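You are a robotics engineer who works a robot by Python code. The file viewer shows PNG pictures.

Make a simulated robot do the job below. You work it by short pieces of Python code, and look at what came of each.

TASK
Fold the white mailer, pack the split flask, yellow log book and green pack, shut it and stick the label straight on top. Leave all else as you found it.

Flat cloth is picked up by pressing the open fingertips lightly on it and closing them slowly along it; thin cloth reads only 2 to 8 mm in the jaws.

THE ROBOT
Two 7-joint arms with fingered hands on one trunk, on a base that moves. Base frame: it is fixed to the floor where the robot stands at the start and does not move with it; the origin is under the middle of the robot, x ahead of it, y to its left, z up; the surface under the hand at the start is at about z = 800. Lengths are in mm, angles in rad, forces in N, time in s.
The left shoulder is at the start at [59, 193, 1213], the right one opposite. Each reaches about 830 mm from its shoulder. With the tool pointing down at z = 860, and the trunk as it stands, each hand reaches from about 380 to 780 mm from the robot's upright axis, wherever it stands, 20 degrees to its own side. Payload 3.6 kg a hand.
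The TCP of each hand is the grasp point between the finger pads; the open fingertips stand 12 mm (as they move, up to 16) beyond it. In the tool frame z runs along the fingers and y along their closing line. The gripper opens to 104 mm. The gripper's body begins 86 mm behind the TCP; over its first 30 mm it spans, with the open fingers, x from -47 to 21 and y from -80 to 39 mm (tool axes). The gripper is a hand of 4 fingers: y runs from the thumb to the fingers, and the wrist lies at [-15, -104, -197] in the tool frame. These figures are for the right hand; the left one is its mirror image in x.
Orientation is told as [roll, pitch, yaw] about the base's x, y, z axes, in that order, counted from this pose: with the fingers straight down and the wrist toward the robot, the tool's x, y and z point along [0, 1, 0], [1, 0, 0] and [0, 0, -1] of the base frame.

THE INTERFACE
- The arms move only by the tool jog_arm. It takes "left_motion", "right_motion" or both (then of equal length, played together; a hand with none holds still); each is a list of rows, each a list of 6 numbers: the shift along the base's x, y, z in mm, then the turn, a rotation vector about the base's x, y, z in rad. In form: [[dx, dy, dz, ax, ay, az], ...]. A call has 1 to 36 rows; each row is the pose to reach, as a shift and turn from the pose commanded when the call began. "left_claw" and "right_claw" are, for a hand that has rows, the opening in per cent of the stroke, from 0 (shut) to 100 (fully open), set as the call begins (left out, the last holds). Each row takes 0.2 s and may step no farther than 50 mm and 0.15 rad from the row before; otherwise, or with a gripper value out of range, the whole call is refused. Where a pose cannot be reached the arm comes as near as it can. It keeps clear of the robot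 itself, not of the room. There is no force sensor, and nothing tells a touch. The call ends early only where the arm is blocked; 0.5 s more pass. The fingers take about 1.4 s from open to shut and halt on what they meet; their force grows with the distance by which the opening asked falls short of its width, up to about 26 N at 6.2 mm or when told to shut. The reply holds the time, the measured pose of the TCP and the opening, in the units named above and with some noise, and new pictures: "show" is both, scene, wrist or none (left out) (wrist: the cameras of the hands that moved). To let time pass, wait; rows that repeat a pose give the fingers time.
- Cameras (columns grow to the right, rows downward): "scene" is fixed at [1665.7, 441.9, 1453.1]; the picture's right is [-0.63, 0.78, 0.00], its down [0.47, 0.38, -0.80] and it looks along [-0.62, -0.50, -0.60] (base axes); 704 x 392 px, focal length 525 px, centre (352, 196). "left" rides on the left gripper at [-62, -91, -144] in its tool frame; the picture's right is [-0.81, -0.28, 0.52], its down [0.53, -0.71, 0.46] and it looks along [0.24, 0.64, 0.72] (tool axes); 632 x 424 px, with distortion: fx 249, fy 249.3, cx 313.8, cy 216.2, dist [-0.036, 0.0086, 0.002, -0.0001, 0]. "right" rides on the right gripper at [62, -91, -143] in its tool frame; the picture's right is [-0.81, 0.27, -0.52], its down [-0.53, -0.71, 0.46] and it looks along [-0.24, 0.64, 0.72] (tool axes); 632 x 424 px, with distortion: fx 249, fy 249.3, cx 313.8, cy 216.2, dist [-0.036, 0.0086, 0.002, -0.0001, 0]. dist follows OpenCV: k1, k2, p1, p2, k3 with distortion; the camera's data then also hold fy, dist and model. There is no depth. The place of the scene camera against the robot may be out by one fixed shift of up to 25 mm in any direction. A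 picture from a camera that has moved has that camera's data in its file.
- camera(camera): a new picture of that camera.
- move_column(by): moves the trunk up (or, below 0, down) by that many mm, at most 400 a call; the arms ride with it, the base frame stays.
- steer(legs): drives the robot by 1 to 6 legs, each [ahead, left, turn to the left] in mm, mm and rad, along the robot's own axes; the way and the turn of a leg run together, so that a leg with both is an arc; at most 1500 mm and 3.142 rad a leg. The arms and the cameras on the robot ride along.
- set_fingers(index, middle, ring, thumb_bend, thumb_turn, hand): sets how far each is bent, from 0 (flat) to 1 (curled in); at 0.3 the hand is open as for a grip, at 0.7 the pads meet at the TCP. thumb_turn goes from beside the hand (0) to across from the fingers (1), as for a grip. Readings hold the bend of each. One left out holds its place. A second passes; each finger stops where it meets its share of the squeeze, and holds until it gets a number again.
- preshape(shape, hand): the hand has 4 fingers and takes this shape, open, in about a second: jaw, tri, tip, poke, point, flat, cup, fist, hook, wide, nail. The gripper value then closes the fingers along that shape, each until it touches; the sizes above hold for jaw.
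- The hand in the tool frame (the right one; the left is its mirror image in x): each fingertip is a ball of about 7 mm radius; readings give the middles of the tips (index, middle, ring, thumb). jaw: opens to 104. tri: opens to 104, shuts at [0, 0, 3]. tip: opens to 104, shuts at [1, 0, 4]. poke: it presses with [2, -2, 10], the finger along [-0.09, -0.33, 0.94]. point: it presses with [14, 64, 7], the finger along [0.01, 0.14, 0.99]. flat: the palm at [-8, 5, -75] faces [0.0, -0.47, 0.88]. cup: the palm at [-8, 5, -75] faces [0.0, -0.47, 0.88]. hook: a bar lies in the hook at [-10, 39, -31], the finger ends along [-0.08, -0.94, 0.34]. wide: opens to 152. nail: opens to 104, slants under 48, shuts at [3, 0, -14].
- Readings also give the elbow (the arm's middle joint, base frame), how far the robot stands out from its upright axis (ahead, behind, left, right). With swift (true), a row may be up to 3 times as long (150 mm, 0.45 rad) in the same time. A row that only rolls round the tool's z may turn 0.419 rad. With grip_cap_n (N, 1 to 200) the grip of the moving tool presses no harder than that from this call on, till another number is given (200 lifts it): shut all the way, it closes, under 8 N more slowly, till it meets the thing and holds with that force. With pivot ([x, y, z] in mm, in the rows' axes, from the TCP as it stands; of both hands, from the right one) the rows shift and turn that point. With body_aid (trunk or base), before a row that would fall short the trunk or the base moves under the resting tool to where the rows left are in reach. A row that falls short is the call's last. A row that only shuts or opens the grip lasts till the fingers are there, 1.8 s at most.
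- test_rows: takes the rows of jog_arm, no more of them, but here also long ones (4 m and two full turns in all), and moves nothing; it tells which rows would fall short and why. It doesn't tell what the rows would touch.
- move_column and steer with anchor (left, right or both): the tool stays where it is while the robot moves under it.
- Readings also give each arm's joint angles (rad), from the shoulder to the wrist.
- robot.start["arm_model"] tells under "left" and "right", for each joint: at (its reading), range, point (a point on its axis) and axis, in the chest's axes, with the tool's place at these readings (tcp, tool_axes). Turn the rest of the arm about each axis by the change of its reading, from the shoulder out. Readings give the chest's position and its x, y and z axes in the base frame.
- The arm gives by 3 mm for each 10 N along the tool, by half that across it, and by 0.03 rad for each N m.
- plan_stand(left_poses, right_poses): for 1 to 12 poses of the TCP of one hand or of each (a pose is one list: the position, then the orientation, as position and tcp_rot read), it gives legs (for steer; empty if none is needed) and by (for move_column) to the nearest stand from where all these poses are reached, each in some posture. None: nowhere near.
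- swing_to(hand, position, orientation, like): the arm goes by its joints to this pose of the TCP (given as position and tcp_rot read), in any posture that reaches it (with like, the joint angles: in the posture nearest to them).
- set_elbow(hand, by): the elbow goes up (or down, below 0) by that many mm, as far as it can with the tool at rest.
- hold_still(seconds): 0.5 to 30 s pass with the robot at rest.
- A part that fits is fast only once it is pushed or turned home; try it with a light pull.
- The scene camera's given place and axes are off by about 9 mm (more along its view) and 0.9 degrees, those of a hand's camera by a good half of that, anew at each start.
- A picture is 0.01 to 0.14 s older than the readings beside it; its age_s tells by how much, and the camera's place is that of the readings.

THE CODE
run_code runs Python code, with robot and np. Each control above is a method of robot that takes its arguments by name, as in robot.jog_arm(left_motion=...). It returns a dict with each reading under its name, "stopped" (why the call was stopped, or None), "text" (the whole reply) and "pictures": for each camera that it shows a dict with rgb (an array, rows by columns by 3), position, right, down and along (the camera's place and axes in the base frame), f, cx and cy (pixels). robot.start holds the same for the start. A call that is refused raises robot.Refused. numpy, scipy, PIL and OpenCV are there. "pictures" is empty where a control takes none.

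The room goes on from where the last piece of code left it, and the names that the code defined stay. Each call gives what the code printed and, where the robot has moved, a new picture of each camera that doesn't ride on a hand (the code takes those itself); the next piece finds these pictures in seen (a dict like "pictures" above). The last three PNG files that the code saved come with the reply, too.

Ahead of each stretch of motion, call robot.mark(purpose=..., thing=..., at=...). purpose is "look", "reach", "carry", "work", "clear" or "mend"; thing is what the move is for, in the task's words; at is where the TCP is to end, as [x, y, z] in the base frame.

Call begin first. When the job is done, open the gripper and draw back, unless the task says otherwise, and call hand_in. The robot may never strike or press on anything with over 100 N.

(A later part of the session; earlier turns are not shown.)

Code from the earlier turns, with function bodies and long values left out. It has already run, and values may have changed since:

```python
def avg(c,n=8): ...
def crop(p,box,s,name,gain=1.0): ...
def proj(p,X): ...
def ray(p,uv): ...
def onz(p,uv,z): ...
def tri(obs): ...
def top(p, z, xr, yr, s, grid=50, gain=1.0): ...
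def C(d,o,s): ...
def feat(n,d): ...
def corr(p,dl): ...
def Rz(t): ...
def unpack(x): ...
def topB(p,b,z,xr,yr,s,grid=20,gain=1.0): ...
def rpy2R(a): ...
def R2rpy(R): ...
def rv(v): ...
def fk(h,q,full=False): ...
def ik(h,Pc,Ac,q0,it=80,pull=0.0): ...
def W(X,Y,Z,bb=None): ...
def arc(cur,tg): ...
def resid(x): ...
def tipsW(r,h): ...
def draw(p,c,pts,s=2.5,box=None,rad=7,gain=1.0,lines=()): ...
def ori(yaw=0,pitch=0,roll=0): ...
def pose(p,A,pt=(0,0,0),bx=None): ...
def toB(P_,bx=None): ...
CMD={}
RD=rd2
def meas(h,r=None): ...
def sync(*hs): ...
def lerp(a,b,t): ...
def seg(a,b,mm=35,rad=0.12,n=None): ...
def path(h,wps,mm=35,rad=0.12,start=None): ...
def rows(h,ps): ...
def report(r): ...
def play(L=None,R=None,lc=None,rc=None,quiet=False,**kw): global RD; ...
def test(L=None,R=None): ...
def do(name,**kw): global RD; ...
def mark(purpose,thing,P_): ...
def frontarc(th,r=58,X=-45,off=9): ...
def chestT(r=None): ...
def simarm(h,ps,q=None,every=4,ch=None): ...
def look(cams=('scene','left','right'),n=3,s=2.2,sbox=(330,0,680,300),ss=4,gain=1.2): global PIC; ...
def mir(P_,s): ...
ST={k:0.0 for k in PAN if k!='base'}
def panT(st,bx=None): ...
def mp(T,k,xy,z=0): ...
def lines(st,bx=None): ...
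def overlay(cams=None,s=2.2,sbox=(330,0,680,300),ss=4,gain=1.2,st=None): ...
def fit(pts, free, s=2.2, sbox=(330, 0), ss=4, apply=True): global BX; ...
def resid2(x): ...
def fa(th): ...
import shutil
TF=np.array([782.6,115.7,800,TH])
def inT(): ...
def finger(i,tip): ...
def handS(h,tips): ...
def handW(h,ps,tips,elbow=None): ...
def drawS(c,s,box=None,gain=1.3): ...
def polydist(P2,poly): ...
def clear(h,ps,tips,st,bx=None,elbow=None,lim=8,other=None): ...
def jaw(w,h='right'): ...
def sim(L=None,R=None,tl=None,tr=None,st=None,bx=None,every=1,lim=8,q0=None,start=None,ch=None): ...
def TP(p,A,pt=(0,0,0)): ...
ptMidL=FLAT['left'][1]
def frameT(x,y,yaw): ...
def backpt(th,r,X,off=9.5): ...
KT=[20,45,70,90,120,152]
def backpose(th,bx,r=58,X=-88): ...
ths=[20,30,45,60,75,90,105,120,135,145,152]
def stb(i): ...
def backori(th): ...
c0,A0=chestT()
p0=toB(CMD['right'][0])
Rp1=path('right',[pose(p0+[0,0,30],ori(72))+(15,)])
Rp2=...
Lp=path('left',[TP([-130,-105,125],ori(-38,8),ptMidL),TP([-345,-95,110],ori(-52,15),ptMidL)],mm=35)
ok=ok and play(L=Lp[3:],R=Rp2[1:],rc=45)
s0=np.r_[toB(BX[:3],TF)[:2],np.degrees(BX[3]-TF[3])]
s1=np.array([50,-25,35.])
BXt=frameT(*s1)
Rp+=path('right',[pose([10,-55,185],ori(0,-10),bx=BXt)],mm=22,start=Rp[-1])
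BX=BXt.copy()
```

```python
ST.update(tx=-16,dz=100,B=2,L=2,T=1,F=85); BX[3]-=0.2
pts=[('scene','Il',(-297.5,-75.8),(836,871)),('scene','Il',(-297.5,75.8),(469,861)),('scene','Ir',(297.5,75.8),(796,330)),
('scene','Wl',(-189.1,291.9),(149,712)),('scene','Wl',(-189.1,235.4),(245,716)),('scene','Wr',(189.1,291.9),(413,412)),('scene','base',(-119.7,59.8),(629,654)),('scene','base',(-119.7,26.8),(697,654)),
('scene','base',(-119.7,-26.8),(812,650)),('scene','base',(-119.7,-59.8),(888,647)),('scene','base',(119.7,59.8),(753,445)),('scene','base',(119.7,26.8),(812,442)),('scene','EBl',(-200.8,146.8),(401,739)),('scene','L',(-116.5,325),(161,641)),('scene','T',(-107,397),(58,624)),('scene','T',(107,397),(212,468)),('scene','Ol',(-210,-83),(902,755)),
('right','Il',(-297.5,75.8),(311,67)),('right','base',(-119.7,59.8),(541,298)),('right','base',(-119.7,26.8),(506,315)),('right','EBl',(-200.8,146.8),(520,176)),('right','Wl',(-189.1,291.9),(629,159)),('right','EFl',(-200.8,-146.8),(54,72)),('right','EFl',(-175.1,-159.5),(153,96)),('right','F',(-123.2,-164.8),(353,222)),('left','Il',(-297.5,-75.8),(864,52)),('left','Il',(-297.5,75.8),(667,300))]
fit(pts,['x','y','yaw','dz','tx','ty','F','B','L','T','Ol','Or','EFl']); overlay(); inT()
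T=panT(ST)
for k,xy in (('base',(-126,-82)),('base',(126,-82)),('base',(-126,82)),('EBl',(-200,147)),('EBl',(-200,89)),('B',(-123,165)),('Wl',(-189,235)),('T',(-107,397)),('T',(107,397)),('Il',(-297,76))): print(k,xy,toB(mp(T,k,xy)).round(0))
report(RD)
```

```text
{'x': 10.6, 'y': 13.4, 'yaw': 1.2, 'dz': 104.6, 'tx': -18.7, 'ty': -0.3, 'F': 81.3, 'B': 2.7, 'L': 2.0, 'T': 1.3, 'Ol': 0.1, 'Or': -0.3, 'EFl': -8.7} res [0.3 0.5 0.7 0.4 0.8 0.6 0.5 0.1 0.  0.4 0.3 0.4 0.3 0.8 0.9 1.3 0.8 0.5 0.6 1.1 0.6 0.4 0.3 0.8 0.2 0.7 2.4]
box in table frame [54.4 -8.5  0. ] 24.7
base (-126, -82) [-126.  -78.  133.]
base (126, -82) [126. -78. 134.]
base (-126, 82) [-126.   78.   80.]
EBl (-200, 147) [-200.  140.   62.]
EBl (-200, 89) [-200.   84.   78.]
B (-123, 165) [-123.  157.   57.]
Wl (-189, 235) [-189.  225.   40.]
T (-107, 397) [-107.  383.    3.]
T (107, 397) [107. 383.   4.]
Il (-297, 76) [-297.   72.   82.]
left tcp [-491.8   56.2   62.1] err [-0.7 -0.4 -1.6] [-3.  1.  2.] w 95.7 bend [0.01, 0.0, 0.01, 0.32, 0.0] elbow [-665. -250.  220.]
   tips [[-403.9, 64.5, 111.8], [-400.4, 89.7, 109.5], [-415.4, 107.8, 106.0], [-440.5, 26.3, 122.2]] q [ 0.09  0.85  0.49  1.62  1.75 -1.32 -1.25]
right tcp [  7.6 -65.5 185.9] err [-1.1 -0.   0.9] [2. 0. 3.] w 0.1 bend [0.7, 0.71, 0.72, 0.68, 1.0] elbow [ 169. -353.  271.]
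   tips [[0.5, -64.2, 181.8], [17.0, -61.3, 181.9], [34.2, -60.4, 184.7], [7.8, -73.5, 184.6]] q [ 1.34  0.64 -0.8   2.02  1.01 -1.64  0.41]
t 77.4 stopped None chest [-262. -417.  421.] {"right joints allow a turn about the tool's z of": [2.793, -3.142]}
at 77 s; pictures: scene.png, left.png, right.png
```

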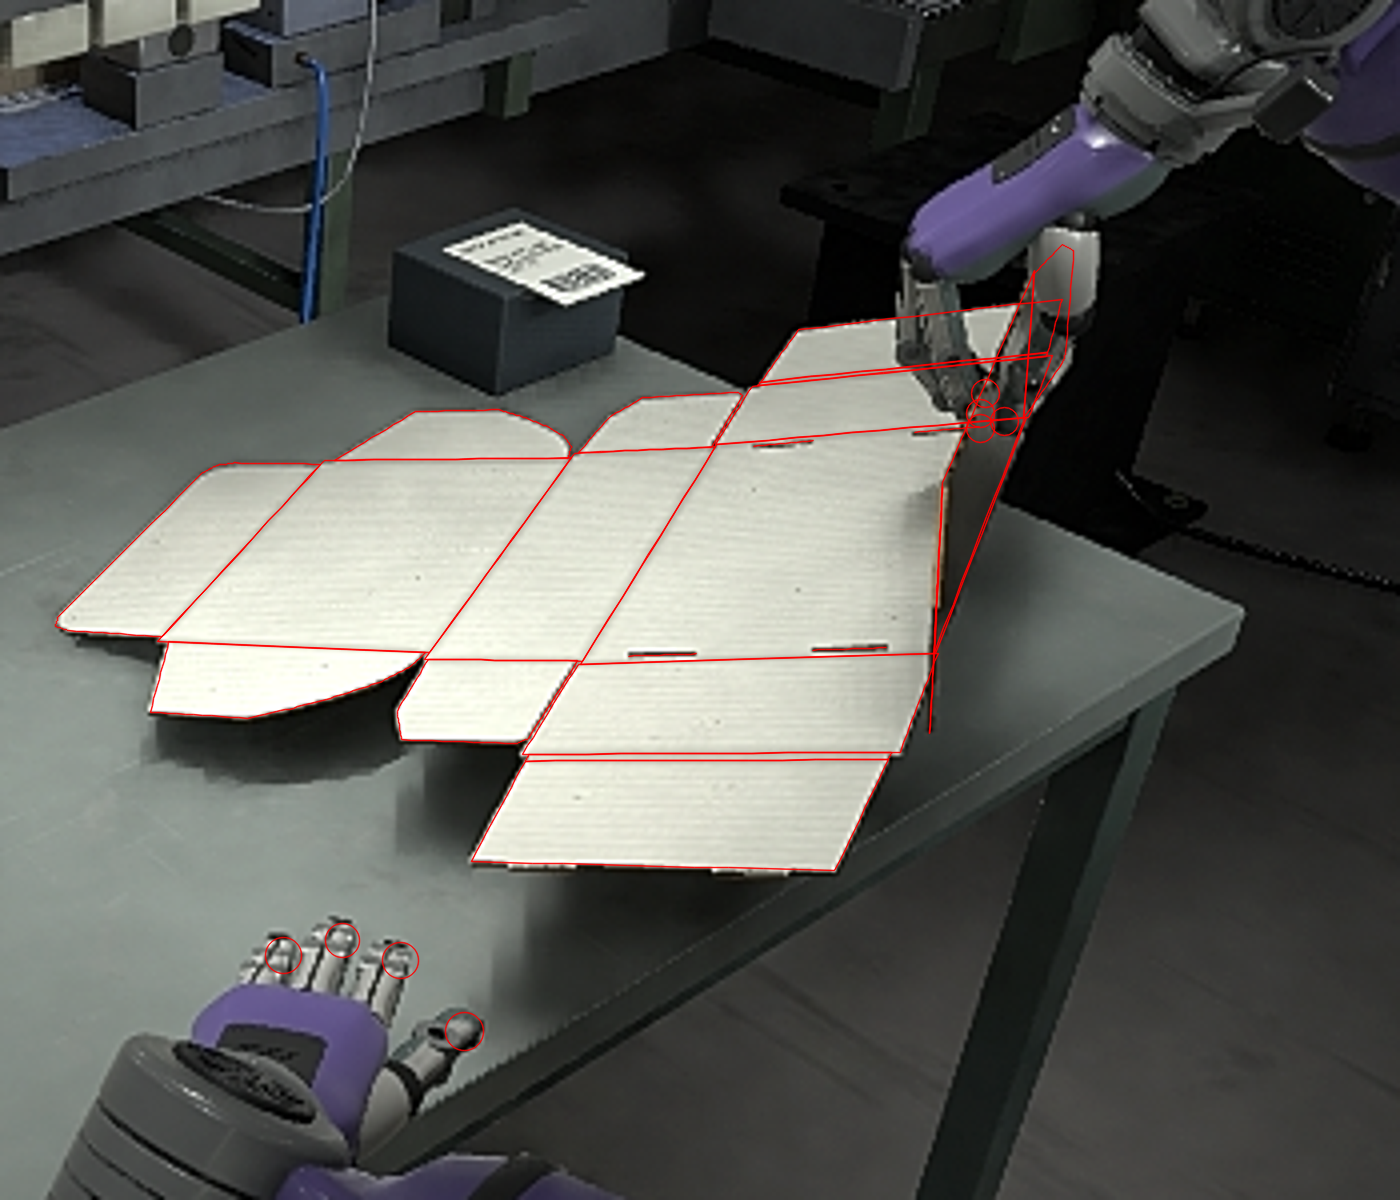

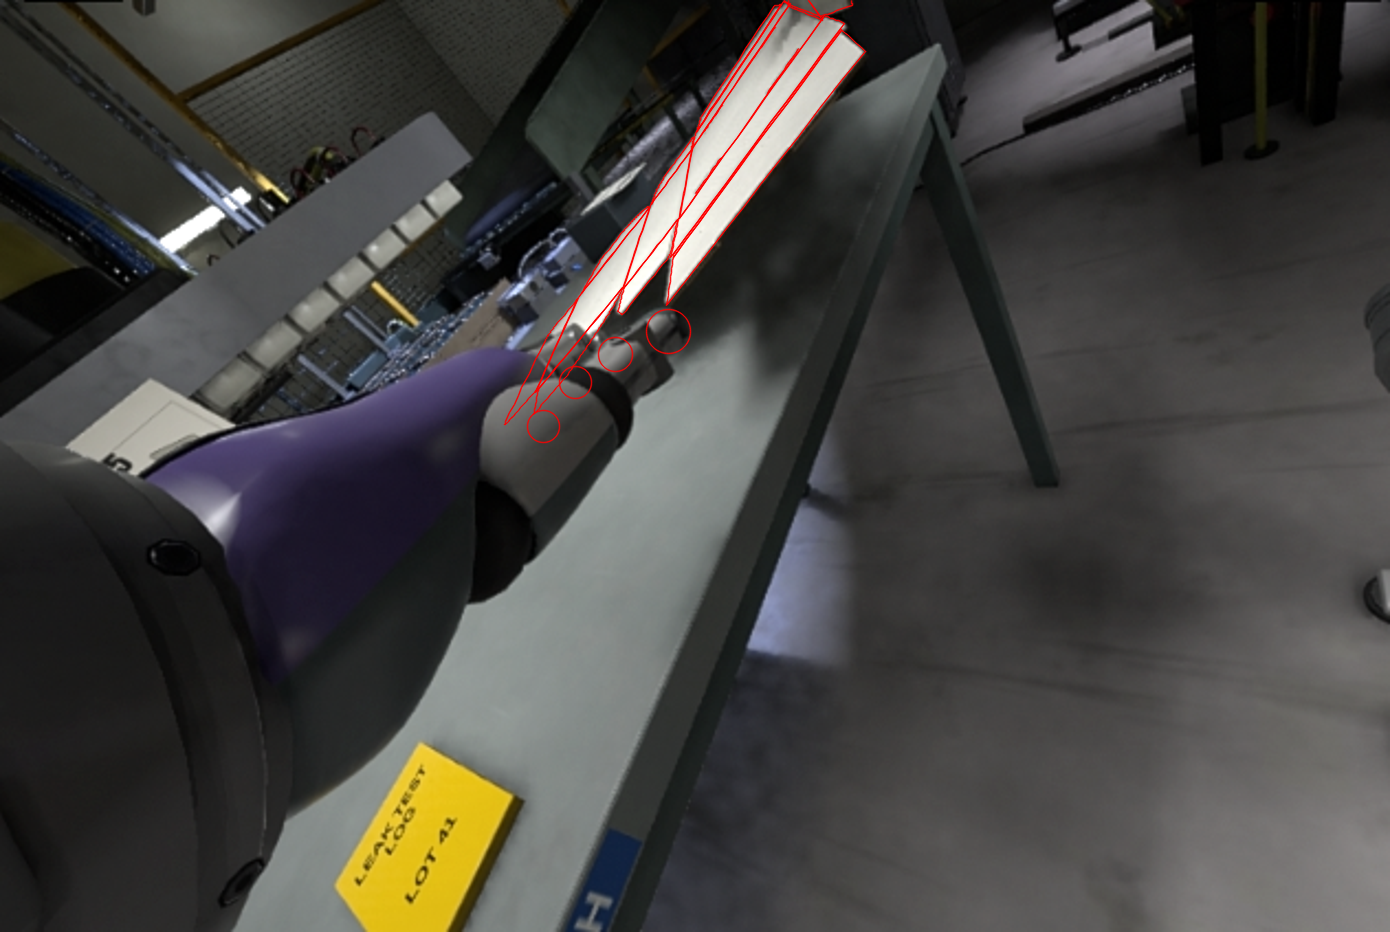

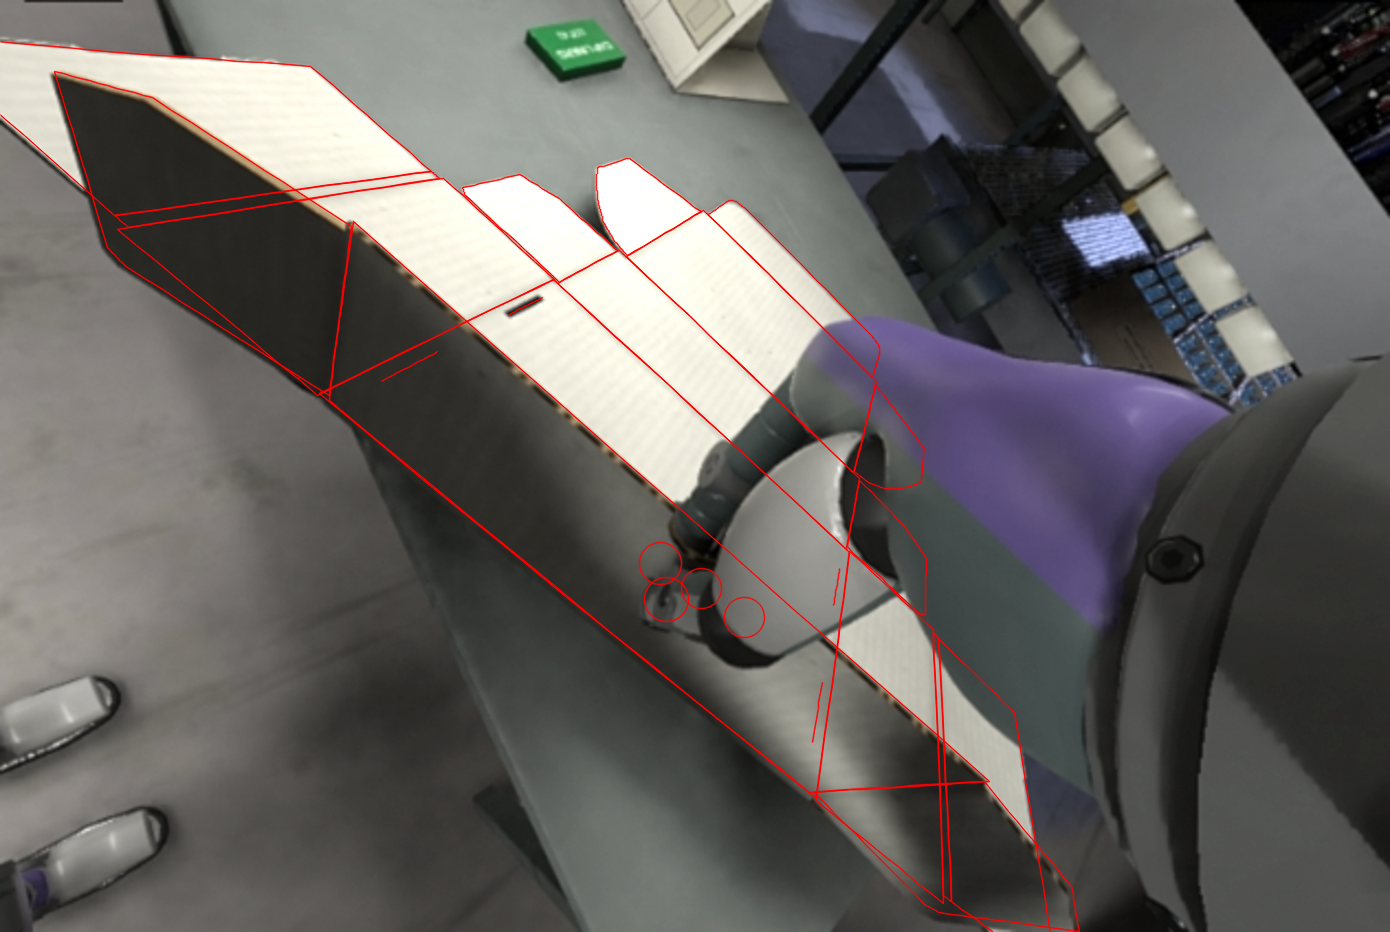

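```python
BXt=frameT(50,-25,35); STr=dict(ST)
Rturn=path('right',[pose([7.6,-65.5,185],ori(11.5,-10),bx=BXt)],mm=10,rad=0.04)
Ain=ori(-100,22,0)
Lin=path('left',[pose([-300,160,45],ori(-98,20),ptMidL,BXt),pose([-215,150,15],Ain,ptMidL,BXt),pose([-88,143,12],Ain,ptMidL,BXt)+(25,)])
sim(Lin,Rturn,st=STr,bx=BXt,lim=12)
Rdown=path('right',[pose([7.6,-88,58],ori(8,4),bx=BXt)],mm=20,start=Rturn[-1])
def st2(i):
    t=(i+1)/len(Rdown); s=dict(STr); s['tx']=-18.7*(1-t); s['dz']=104.6*(1-t); s['B']=20*t*t; return s
sim([Lin[-1]],Rdown,st=st2,bx=BXt,lim=12)
test(Lin,Rturn)
```

```text
0  L q4=1.5 q6=-1.3 {} R q4=2.0 q6=-1.6 {F: th5:-5i}
1  L q4=1.4 q6=-1.3 {} R q4=2.0 q6=-1.6 {F: th5:-7i}
2  L q4=1.3 q6=-1.4 {} R q4=2.0 q6=-1.6 {F: th5:-8i}
3  L q4=1.3 q6=-1.3 {} R q4=2.0 q6=-1.6 {F: th5:-8o}
4  L q4=1.2 q6=-1.3 {} R q4=2.0 q6=-1.6 {F: th5:-6o}
5  L q4=1.2 q6=-1.3 {table: ring6:4} R q4=2.0 q6=-1.6 {F: th5:-4o}
6  L q4=1.2 q6=-1.3 {table: ring6:4} R q4=2.0 q6=-1.6 {F: th5:-4o}
7  L q4=1.2 q6=-1.2 {table: ring6:3} R q4=2.0 q6=-1.6 {F: th5:-4o}
8  L q4=1.2 q6=-1.2 {table: ring6:3} R q4=2.0 q6=-1.6 {F: th5:-4o}
9  L q4=1.2 q6=-1.2 {table: ring6:2} R q4=2.0 q6=-1.6 {F: th5:-4o}
10  L q4=1.1 q6=-1.2 {table: ring6:2} R q4=2.0 q6=-1.6 {F: th5:-4o}
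11  L q4=1.1 q6=-1.2 {EBl: palm:12o, Wl: palm:8o, table: ring6:1} R q4=2.0 q6=-1.6 {F: th5:-4o}
0  L q4=1.1 q6=-1.1 {EBl: palm:2o, Wl: palm:4o, table: ring6:1} R q4=2.0 q6=-1.5 {F: th5:-5o}
1  L q4=1.1 q6=-1.1 {B: mid2:11o, EBl: palm:-4o, Wl: ring1:4o, table: ring6:1} R q4=2.1 q6=-1.4 {F: th5:-5o}
2  L q4=1.1 q6=-1.1 {B: mid2:7o, L: ring3:11o, EBl: palm:-9o, Wl: ring1:2o, table: ring6:1} R q4=2.1 q6=-1.4 {F: th5:-5o}
3  L q4=1.1 q6=-1.1 {B: mid2:3o, L: ring3:8o, EBl: palm:-13i, Wl: ring1:1o, table: ring6:1} R q4=2.1 q6=-1.3 {F: th5:-5o}
4  L q4=1.1 q6=-1.1 {B: mid3:0o, L: ring3:7o, EBl: mid0:-10i, Ol: th6:10o, Wl: ring1:1o, table: ring6:1} R q4=2.1 q6=-1.2 {F: th5:-4o}
5  L q4=1.1 q6=-1.1 {B: idx4:-5o, L: ring3:7o, EBl: th2:-12i, Ol: th6:11i, Wl: ring1:1o, table: ring6:1} R q4=2.1 q6=-1.1 {F: th5:-4o}
6  L q4=1.1 q6=-1.1 {B: idx4:-9i, L: mid3:5o, EBl: mid1:-9o, Wl: ring1:3o, table: ring6:1} R q4=2.1 q6=-1.0 {F: idx6:-4i}
test: every row is in reach
left fingertips at the last pose, as now bent (base frame): [[881.0, 73.0, 812.0], [875.0, 49.0, 811.0], [889.0, 30.0, 807.0], [919.0, 110.0, 818.0]]
right fingertips at the last pose, as now bent (base frame): [[717.0, 212.0, 980.0], [702.0, 203.0, 983.0], [687.0, 196.0, 984.0], [706.0, 218.0, 984.0]]
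at 77 s; pictures: scene
```

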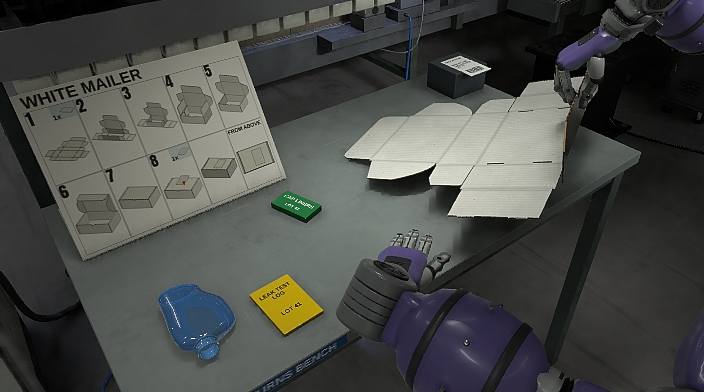

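```python
Lin=path('left',[pose([-300,165,45],ori(-98,20),ptMidL,BXt),pose([-215,158,18],Ain,ptMidL,BXt),pose([-90,152,15],Ain,ptMidL,BXt)+(25,)])
mark('reach','white mailer',Lin[-1])
ok=play(L=Lin,R=Rturn)
BX=BXt.copy()
look(('scene',)); overlay(); shutil.copy('scene.png','a.png')
Rdown=path('right',[pose([7.6,-84,60],ori(9,0),bx=BXt)],mm=20)
mark('carry','white mailer',Rdown[-1])
ok=ok and play(R=Rdown)
ST.update(tx=10,dz=14,B=3,L=-2,T=0,F=83)
look(('scene','right')); overlay()
```

```text
left tcp [-217.4  109.9  -42. ] err [-0.3 -0.1  0.8] [-5. -0.  6.] w 95.7 bend [0.01, 0.0, 0.0, 0.32, 0.0] elbow [-480. -144.  157.]
   tips [[-136.7, 98.6, 18.1], [-127.5, 122.4, 17.0], [-136.9, 144.3, 13.3], [-181.8, 69.5, 23.0]] q [ 0.82  0.42 -0.16  1.08  1.48 -1.18 -1.46]
right tcp [  6.4 -76.1 185.2] err [-1.8  0.2  0.2] [ 2.  2. -2.] w 0.1 bend [0.7, 0.72, 0.72, 0.68, 1.0] elbow [ 174. -362.  271.]
   tips [[-0.5, -75.4, 181.2], [15.9, -69.9, 183.0], [31.5, -65.9, 185.4], [10.0, -84.3, 184.9]] q [ 1.33  0.68 -0.78  2.02  1.11 -1.59  0.21]
t 80.3 stopped None chest [-262. -417.  421.] {"left joints allow a turn about the tool's z of": [0.873, -4.189], "right joints allow a turn about the tool's z of": [2.967, -3.142]}
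left tcp [-181.8  157.9  -42.1] err [-0.8 -0.   0.7] [-4. -1.  5.] w 95.7 bend [0.01, 0.0, 0.0, 0.32, 0.0] elbow [-484.  -46.  160.]
   tips [[-104.6, 132.3, 18.2], [-91.3, 154.0, 17.1], [-96.8, 176.8, 18.8], [-154.2, 111.7, 22.9]] q [ 0.82  0.42 -0.16  1.08  1.48 -1.18 -1.47]
right tcp [  8.  -81.3  59.6] err [ 0.4  2.7 -0.4] [-2. -2. -0.] w 0.1 bend [0.7, 0.71, 0.72, 0.68, 1.0] elbow [  98. -465.  229.]
   tips [[1.9, -79.4, 56.0], [18.2, -76.9, 57.2], [34.4, -76.2, 59.2], [9.5, -89.7, 56.3]] q [ 0.94  0.81 -0.81  2.05  0.85 -1.1   0.15]
t 82.2 stopped None chest [-318. -354.  422.] {"right joints allow a turn about the tool's z of": [1.396, -3.316]}
at 82 s; pictures: scene, a.png, scene.png, right.png
```

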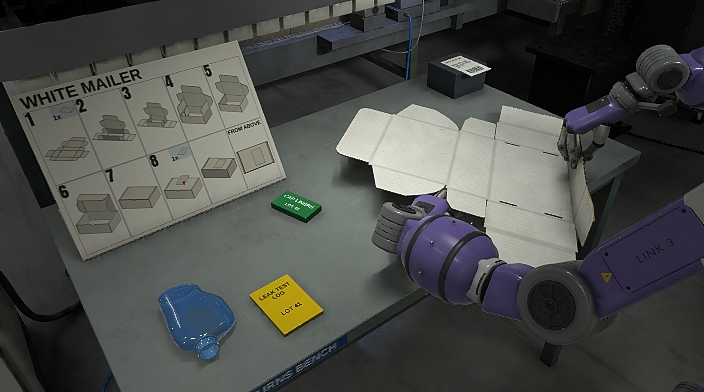

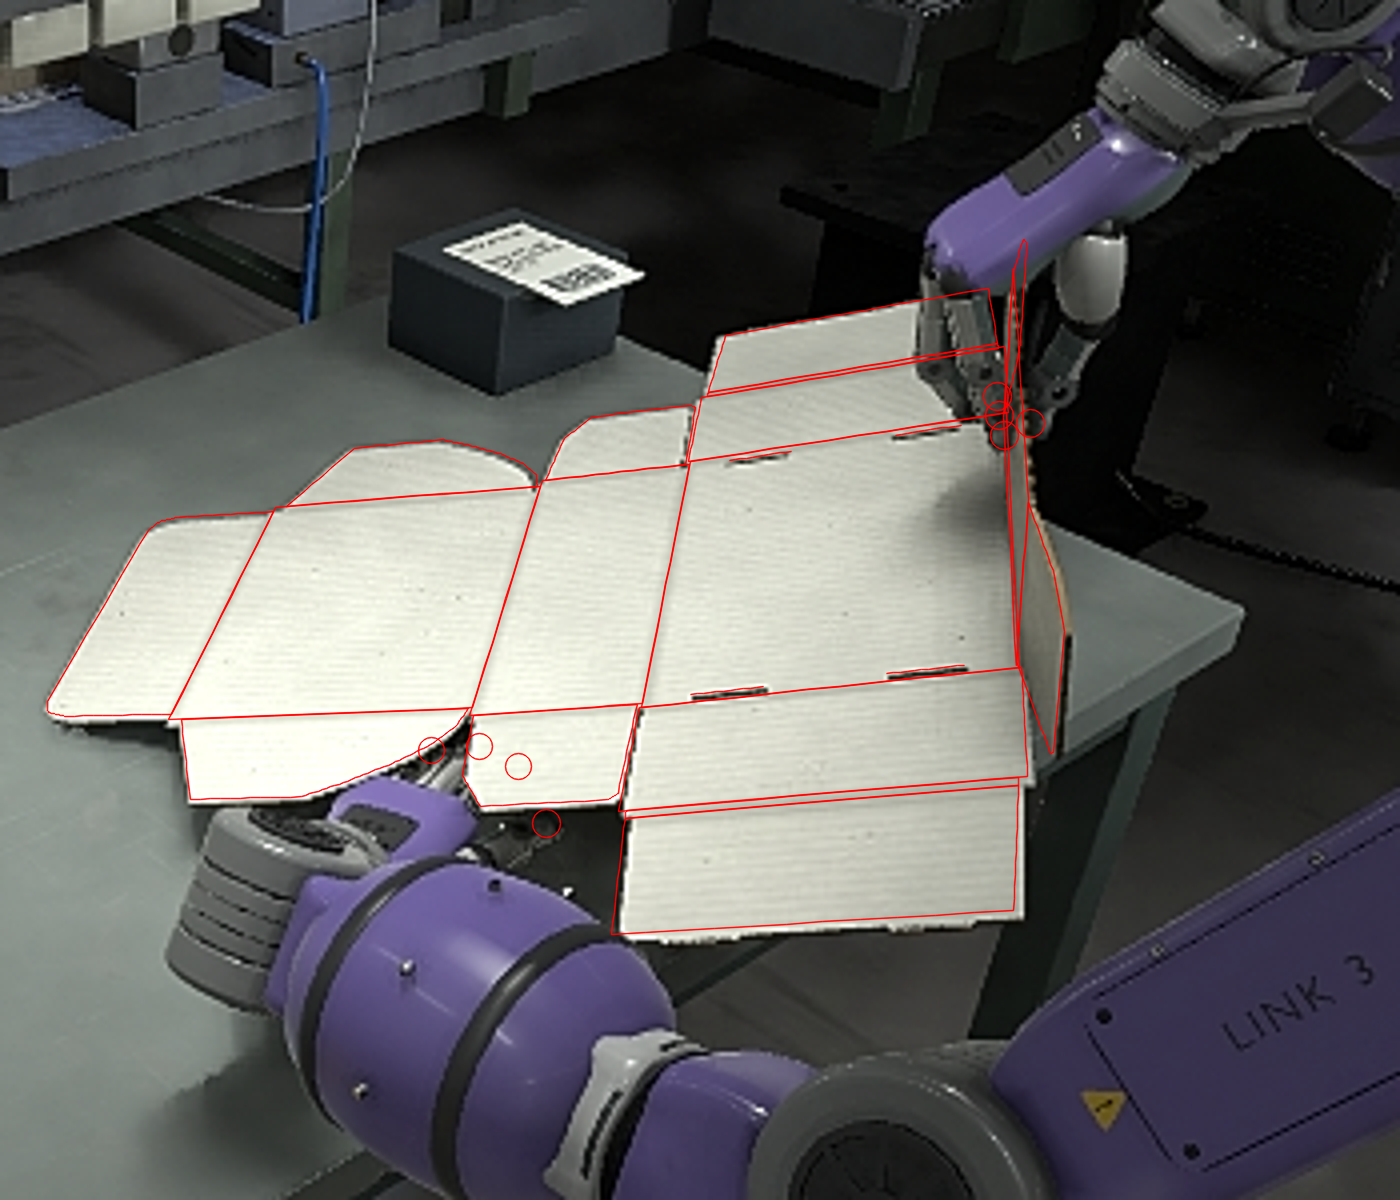

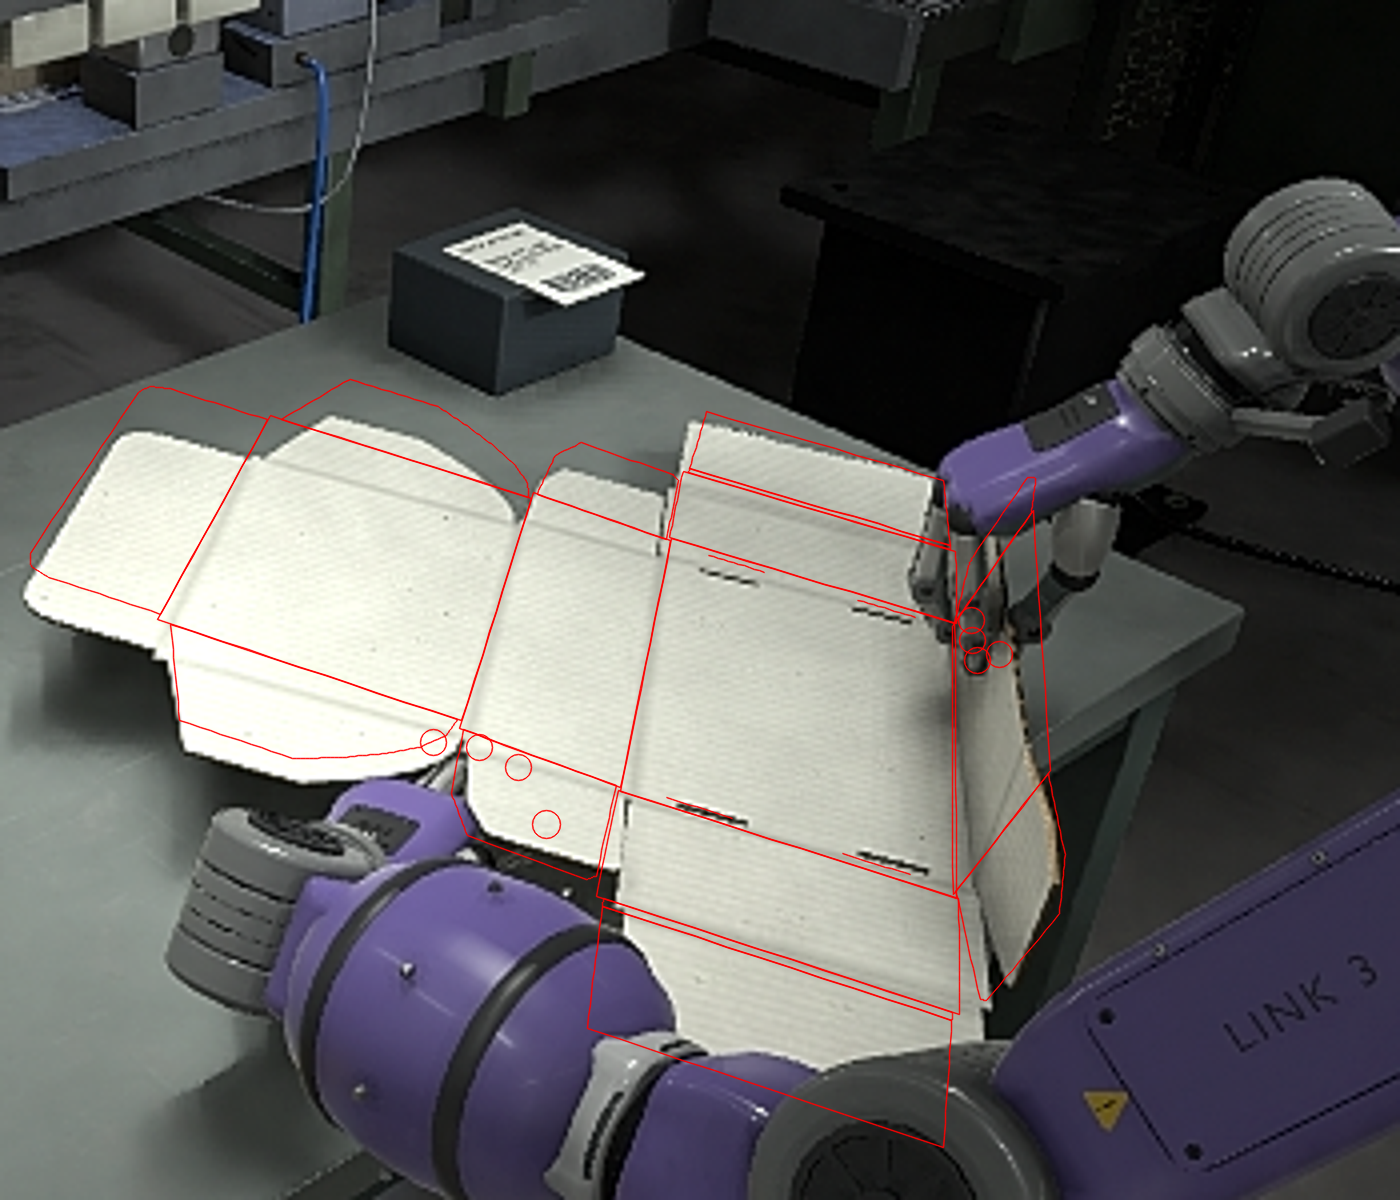

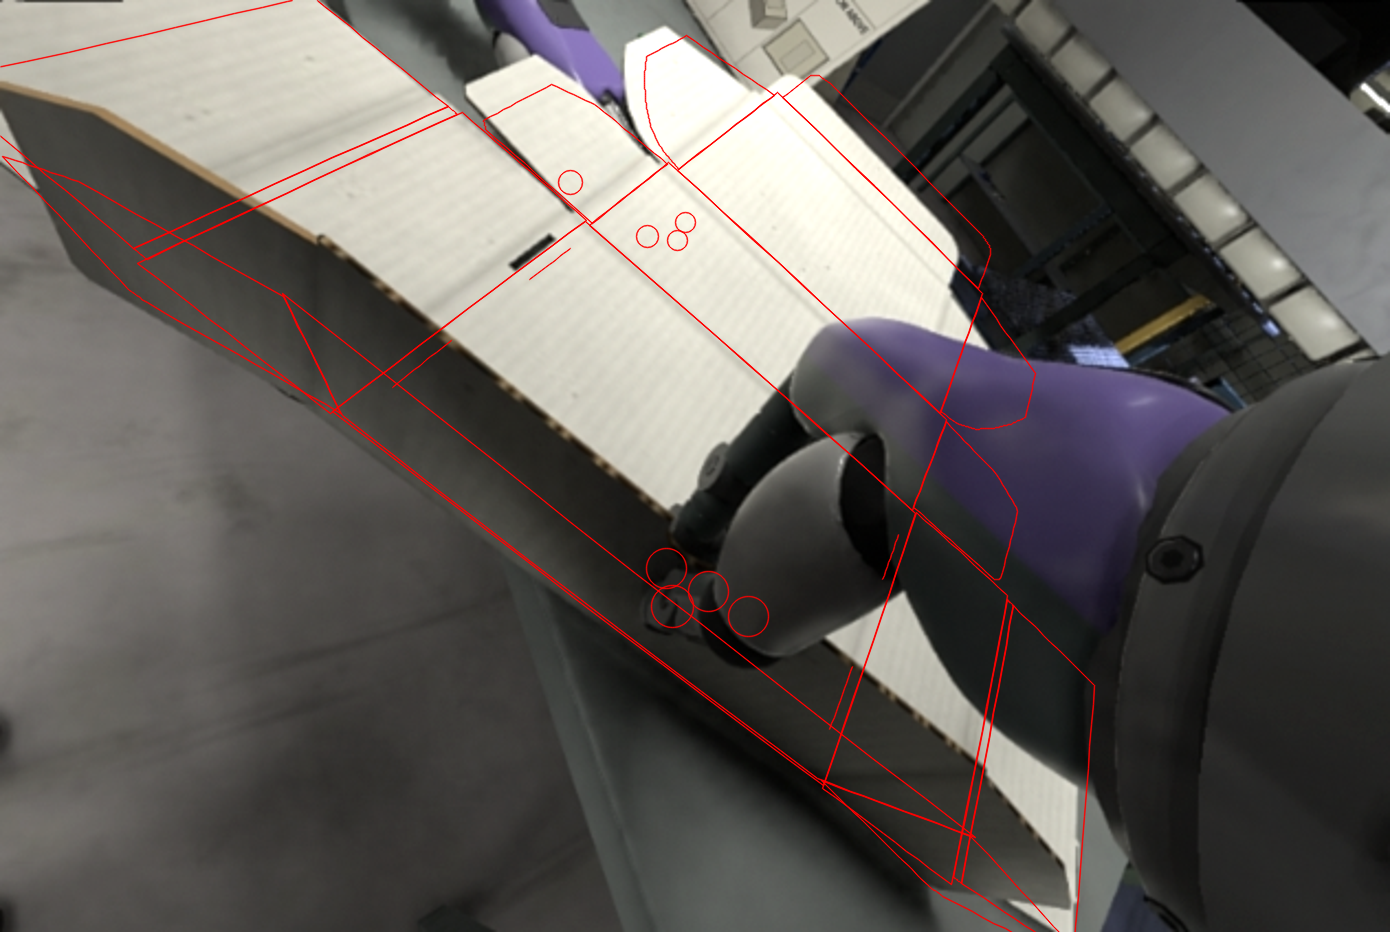

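```python
pts=[('scene','Ir',(297.5,75.8),(691,423)),('scene','Wl',(-189.1,291.9),(185,751)),('scene','Wl',(-189.1,235.4),(303,781)),('scene','Wr',(189.1,291.9),(331,417)),('scene','base',(-119.7,59.8),(676,805)),('scene','base',(-119.7,26.8),(747,822)),
('scene','base',(-119.7,-26.8),(857,854)),('scene','base',(-119.7,-59.8),(929,870)),('scene','base',(119.7,59.8),(699,569)),('scene','base',(119.7,26.8),(758,583)),('scene','base',(119.7,-26.8),(852,609)),('scene','L',(-116.5,325),(153,656)),('scene','T',(-107,397),(25,596)),('scene','T',(107,397),(122,434)),('scene','EBr',(200.8,146.8),(567,469)),
('right','base',(-119.7,59.8),(552,238)),('right','base',(-119.7,26.8),(512,266)),('right','EBl',(-200.8,146.8),(534,55)),('right','Wl',(-189.1,291.9),(666,27)),('right','EFl',(-175.1,-159.5),(103,107)),('right','F',(-123.2,-164.8),(326,235))]
fit(pts,['x','y','yaw','dz','tx','ty','F','B','L','T','EBl','Wl','EFl']); inT()
T=panT(ST)
for k,xy in (('base',(-126,-82)),('base',(126,-82)),('base',(-126,82)),('base',(126,82)),('Ir',(297,-76)),('Ir',(297,76))): print(k,xy,toB(mp(T,k,xy)).round(0))
report(RD)
p0=toB(CMD['right'][0])
Rp=path('right',[pose([p0[0],p0[1],118],ori(12,0))+(25,),pose([18,-50,112],ori(55)),pose([20,-42,80],ori(76)),pose([20,-42,35],ori(76))+(25,),pose([20,-42,9],ori(76))+(7,)])
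sim(None,Rp,tr=lambda i:jaw(50 if i<6 else 95),lim=10); test(R=Rp)
```

```text
{'x': -6.8, 'y': -1.9, 'yaw': 2.0, 'dz': 15.5, 'tx': 7.5, 'ty': 1.7, 'F': 94.5, 'B': 2.4, 'L': -1.7, 'T': 1.9, 'EBl': 7.0, 'Wl': 1.5, 'EFl': -8.6} res [2.7 0.7 0.7 0.2 0.5 0.3 0.7 0.1 0.4 0.2 0.6 0.5 2.5 3.1 0.5 0.9 0.4 0.2 1.  0.6 0.9]
box in table frame [ 45.5 -30.5   0. ] 37.0
base (-126, -82) [-126.  -82.   11.]
base (126, -82) [126. -81.   4.]
base (-126, 82) [-126.   81.   32.]
base (126, 82) [126.  82.  25.]
Ir (297, -76) [297. -75.  -1.]
Ir (297, 76) [297.  76.  18.]
left tcp [-169.4  165.7  -42.1] err [-0.8 -0.   0.7] [-4. -1.  5.] w 95.7 bend [0.01, 0.0, 0.0, 0.32, 0.0] elbow [-478.  -28.  160.]
   tips [[-93.1, 137.5, 18.2], [-79.0, 158.8, 17.1], [-83.7, 181.7, 18.8], [-143.3, 118.6, 22.9]] q [ 0.82  0.42 -0.16  1.08  1.48 -1.18 -1.47]
right tcp [ 12.1 -79.9  59.6] err [ 0.5  2.6 -0.4] [-2. -2. -0.] w 0.1 bend [0.7, 0.71, 0.72, 0.68, 1.0] elbow [  89. -466.  229.]
   tips [[6.1, -77.7, 56.0], [22.5, -75.8, 57.2], [38.7, -75.6, 59.2], [13.3, -88.3, 56.3]] q [ 0.94  0.81 -0.81  2.05  0.85 -1.1   0.15]
t 82.2 stopped None chest [-323. -341.  422.] {"right joints allow a turn about the tool's z of": [1.396, -3.316]}
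0  R q4=2.1 q6=-1.1 {}
1  R q4=2.1 q6=-1.2 {}
2  R q4=2.1 q6=-1.2 {}
3  R q4=2.1 q6=-1.2 {}
4  R q4=2.0 q6=-1.2 {}
5  R q4=1.9 q6=-1.2 {}
6  R q4=1.9 q6=-1.2 {}
7  R q4=1.8 q6=-1.3 {}
8  R q4=1.7 q6=-1.3 {}
9  R q4=1.6 q6=-1.4 {F: th6:10i}
10  R q4=1.6 q6=-1.4 {F: th6:5i}
11  R q4=1.5 q6=-1.5 {F: th5:8i}
12  R q4=1.4 q6=-1.5 {}
13  R q4=1.4 q6=-1.5 {}
14  R q4=1.3 q6=-1.5 {}
15  R q4=1.3 q6=-1.5 {base: mid6:6i}
16  R q4=1.3 q6=-1.5 {base: mid6:-0i}
17  R q4=1.3 q6=-1.5 {base: mid6:-7i, table: th6:8}
18  R q4=1.2 q6=-1.5 {base: th6:-7i, table: th6:1}
19  R q4=1.2 q6=-1.4 {base: idx5:-8o, table: th6:-5}
test: every row is in reach
right fingertips at the last pose, as now bent (base frame): [[713.0, 194.0, 805.0], [716.0, 178.0, 806.0], [716.0, 161.0, 809.0], [702.0, 186.0, 806.0]]
at 82 s; pictures: scene
```

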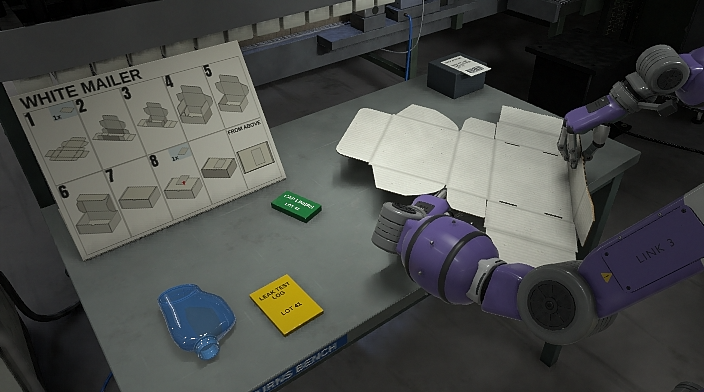

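```python
p0=toB(CMD['right'][0])
Rp=[CMD['right']]*2+path('right',[pose([-28,-66,50],ori(3,0))+(14,),pose([-30,-62,24],ori(0,0))+(10,),pose([-30,-61,10],ori(0,0))+(5,)])
mark('reach','white mailer',Rp[-1])
play(R=Rp,rc=48)
ST.update(tx=0,ty=0,dz=0,B=24,L=-2,T=0,F=92)
look(); overlay()
```

```text
left tcp [-170.1  164.6  -45.2] err [-1.5 -1.1 -2.4] [-4.  5.  7.] w 95.7 bend [0.02, 0.0, 0.0, 0.32, 0.0] elbow [-478.  -28.  160.]
   tips [[-94.1, 138.1, 11.9], [-79.3, 157.9, 13.4], [-83.5, 180.4, 13.5], [-143.5, 117.5, 19.7]] q [ 0.82  0.42 -0.17  1.08  1.48 -1.18 -1.47]
right tcp [-29.7 -59.1  18.2] err [0.3 1.9 8.2] [21.  6.  0.] w 48.8 bend [0.52, 0.52, 0.51, 0.51, 1.0] elbow [  56. -447.  186.]
   tips [[-36.3, -29.1, 15.8], [-18.4, -28.6, 15.0], [-2.0, -26.1, 18.7], [-31.3, -91.8, 13.8]] q [ 0.85  0.66 -0.87  2.02  0.55 -1.1   0.35]
t 86.5 stopped None chest [-323. -341.  422.] {"right joints allow a turn about the tool's z of": [2.094, -3.491]}
at 87 s; pictures: scene, scene.png, left.png, right.png
```

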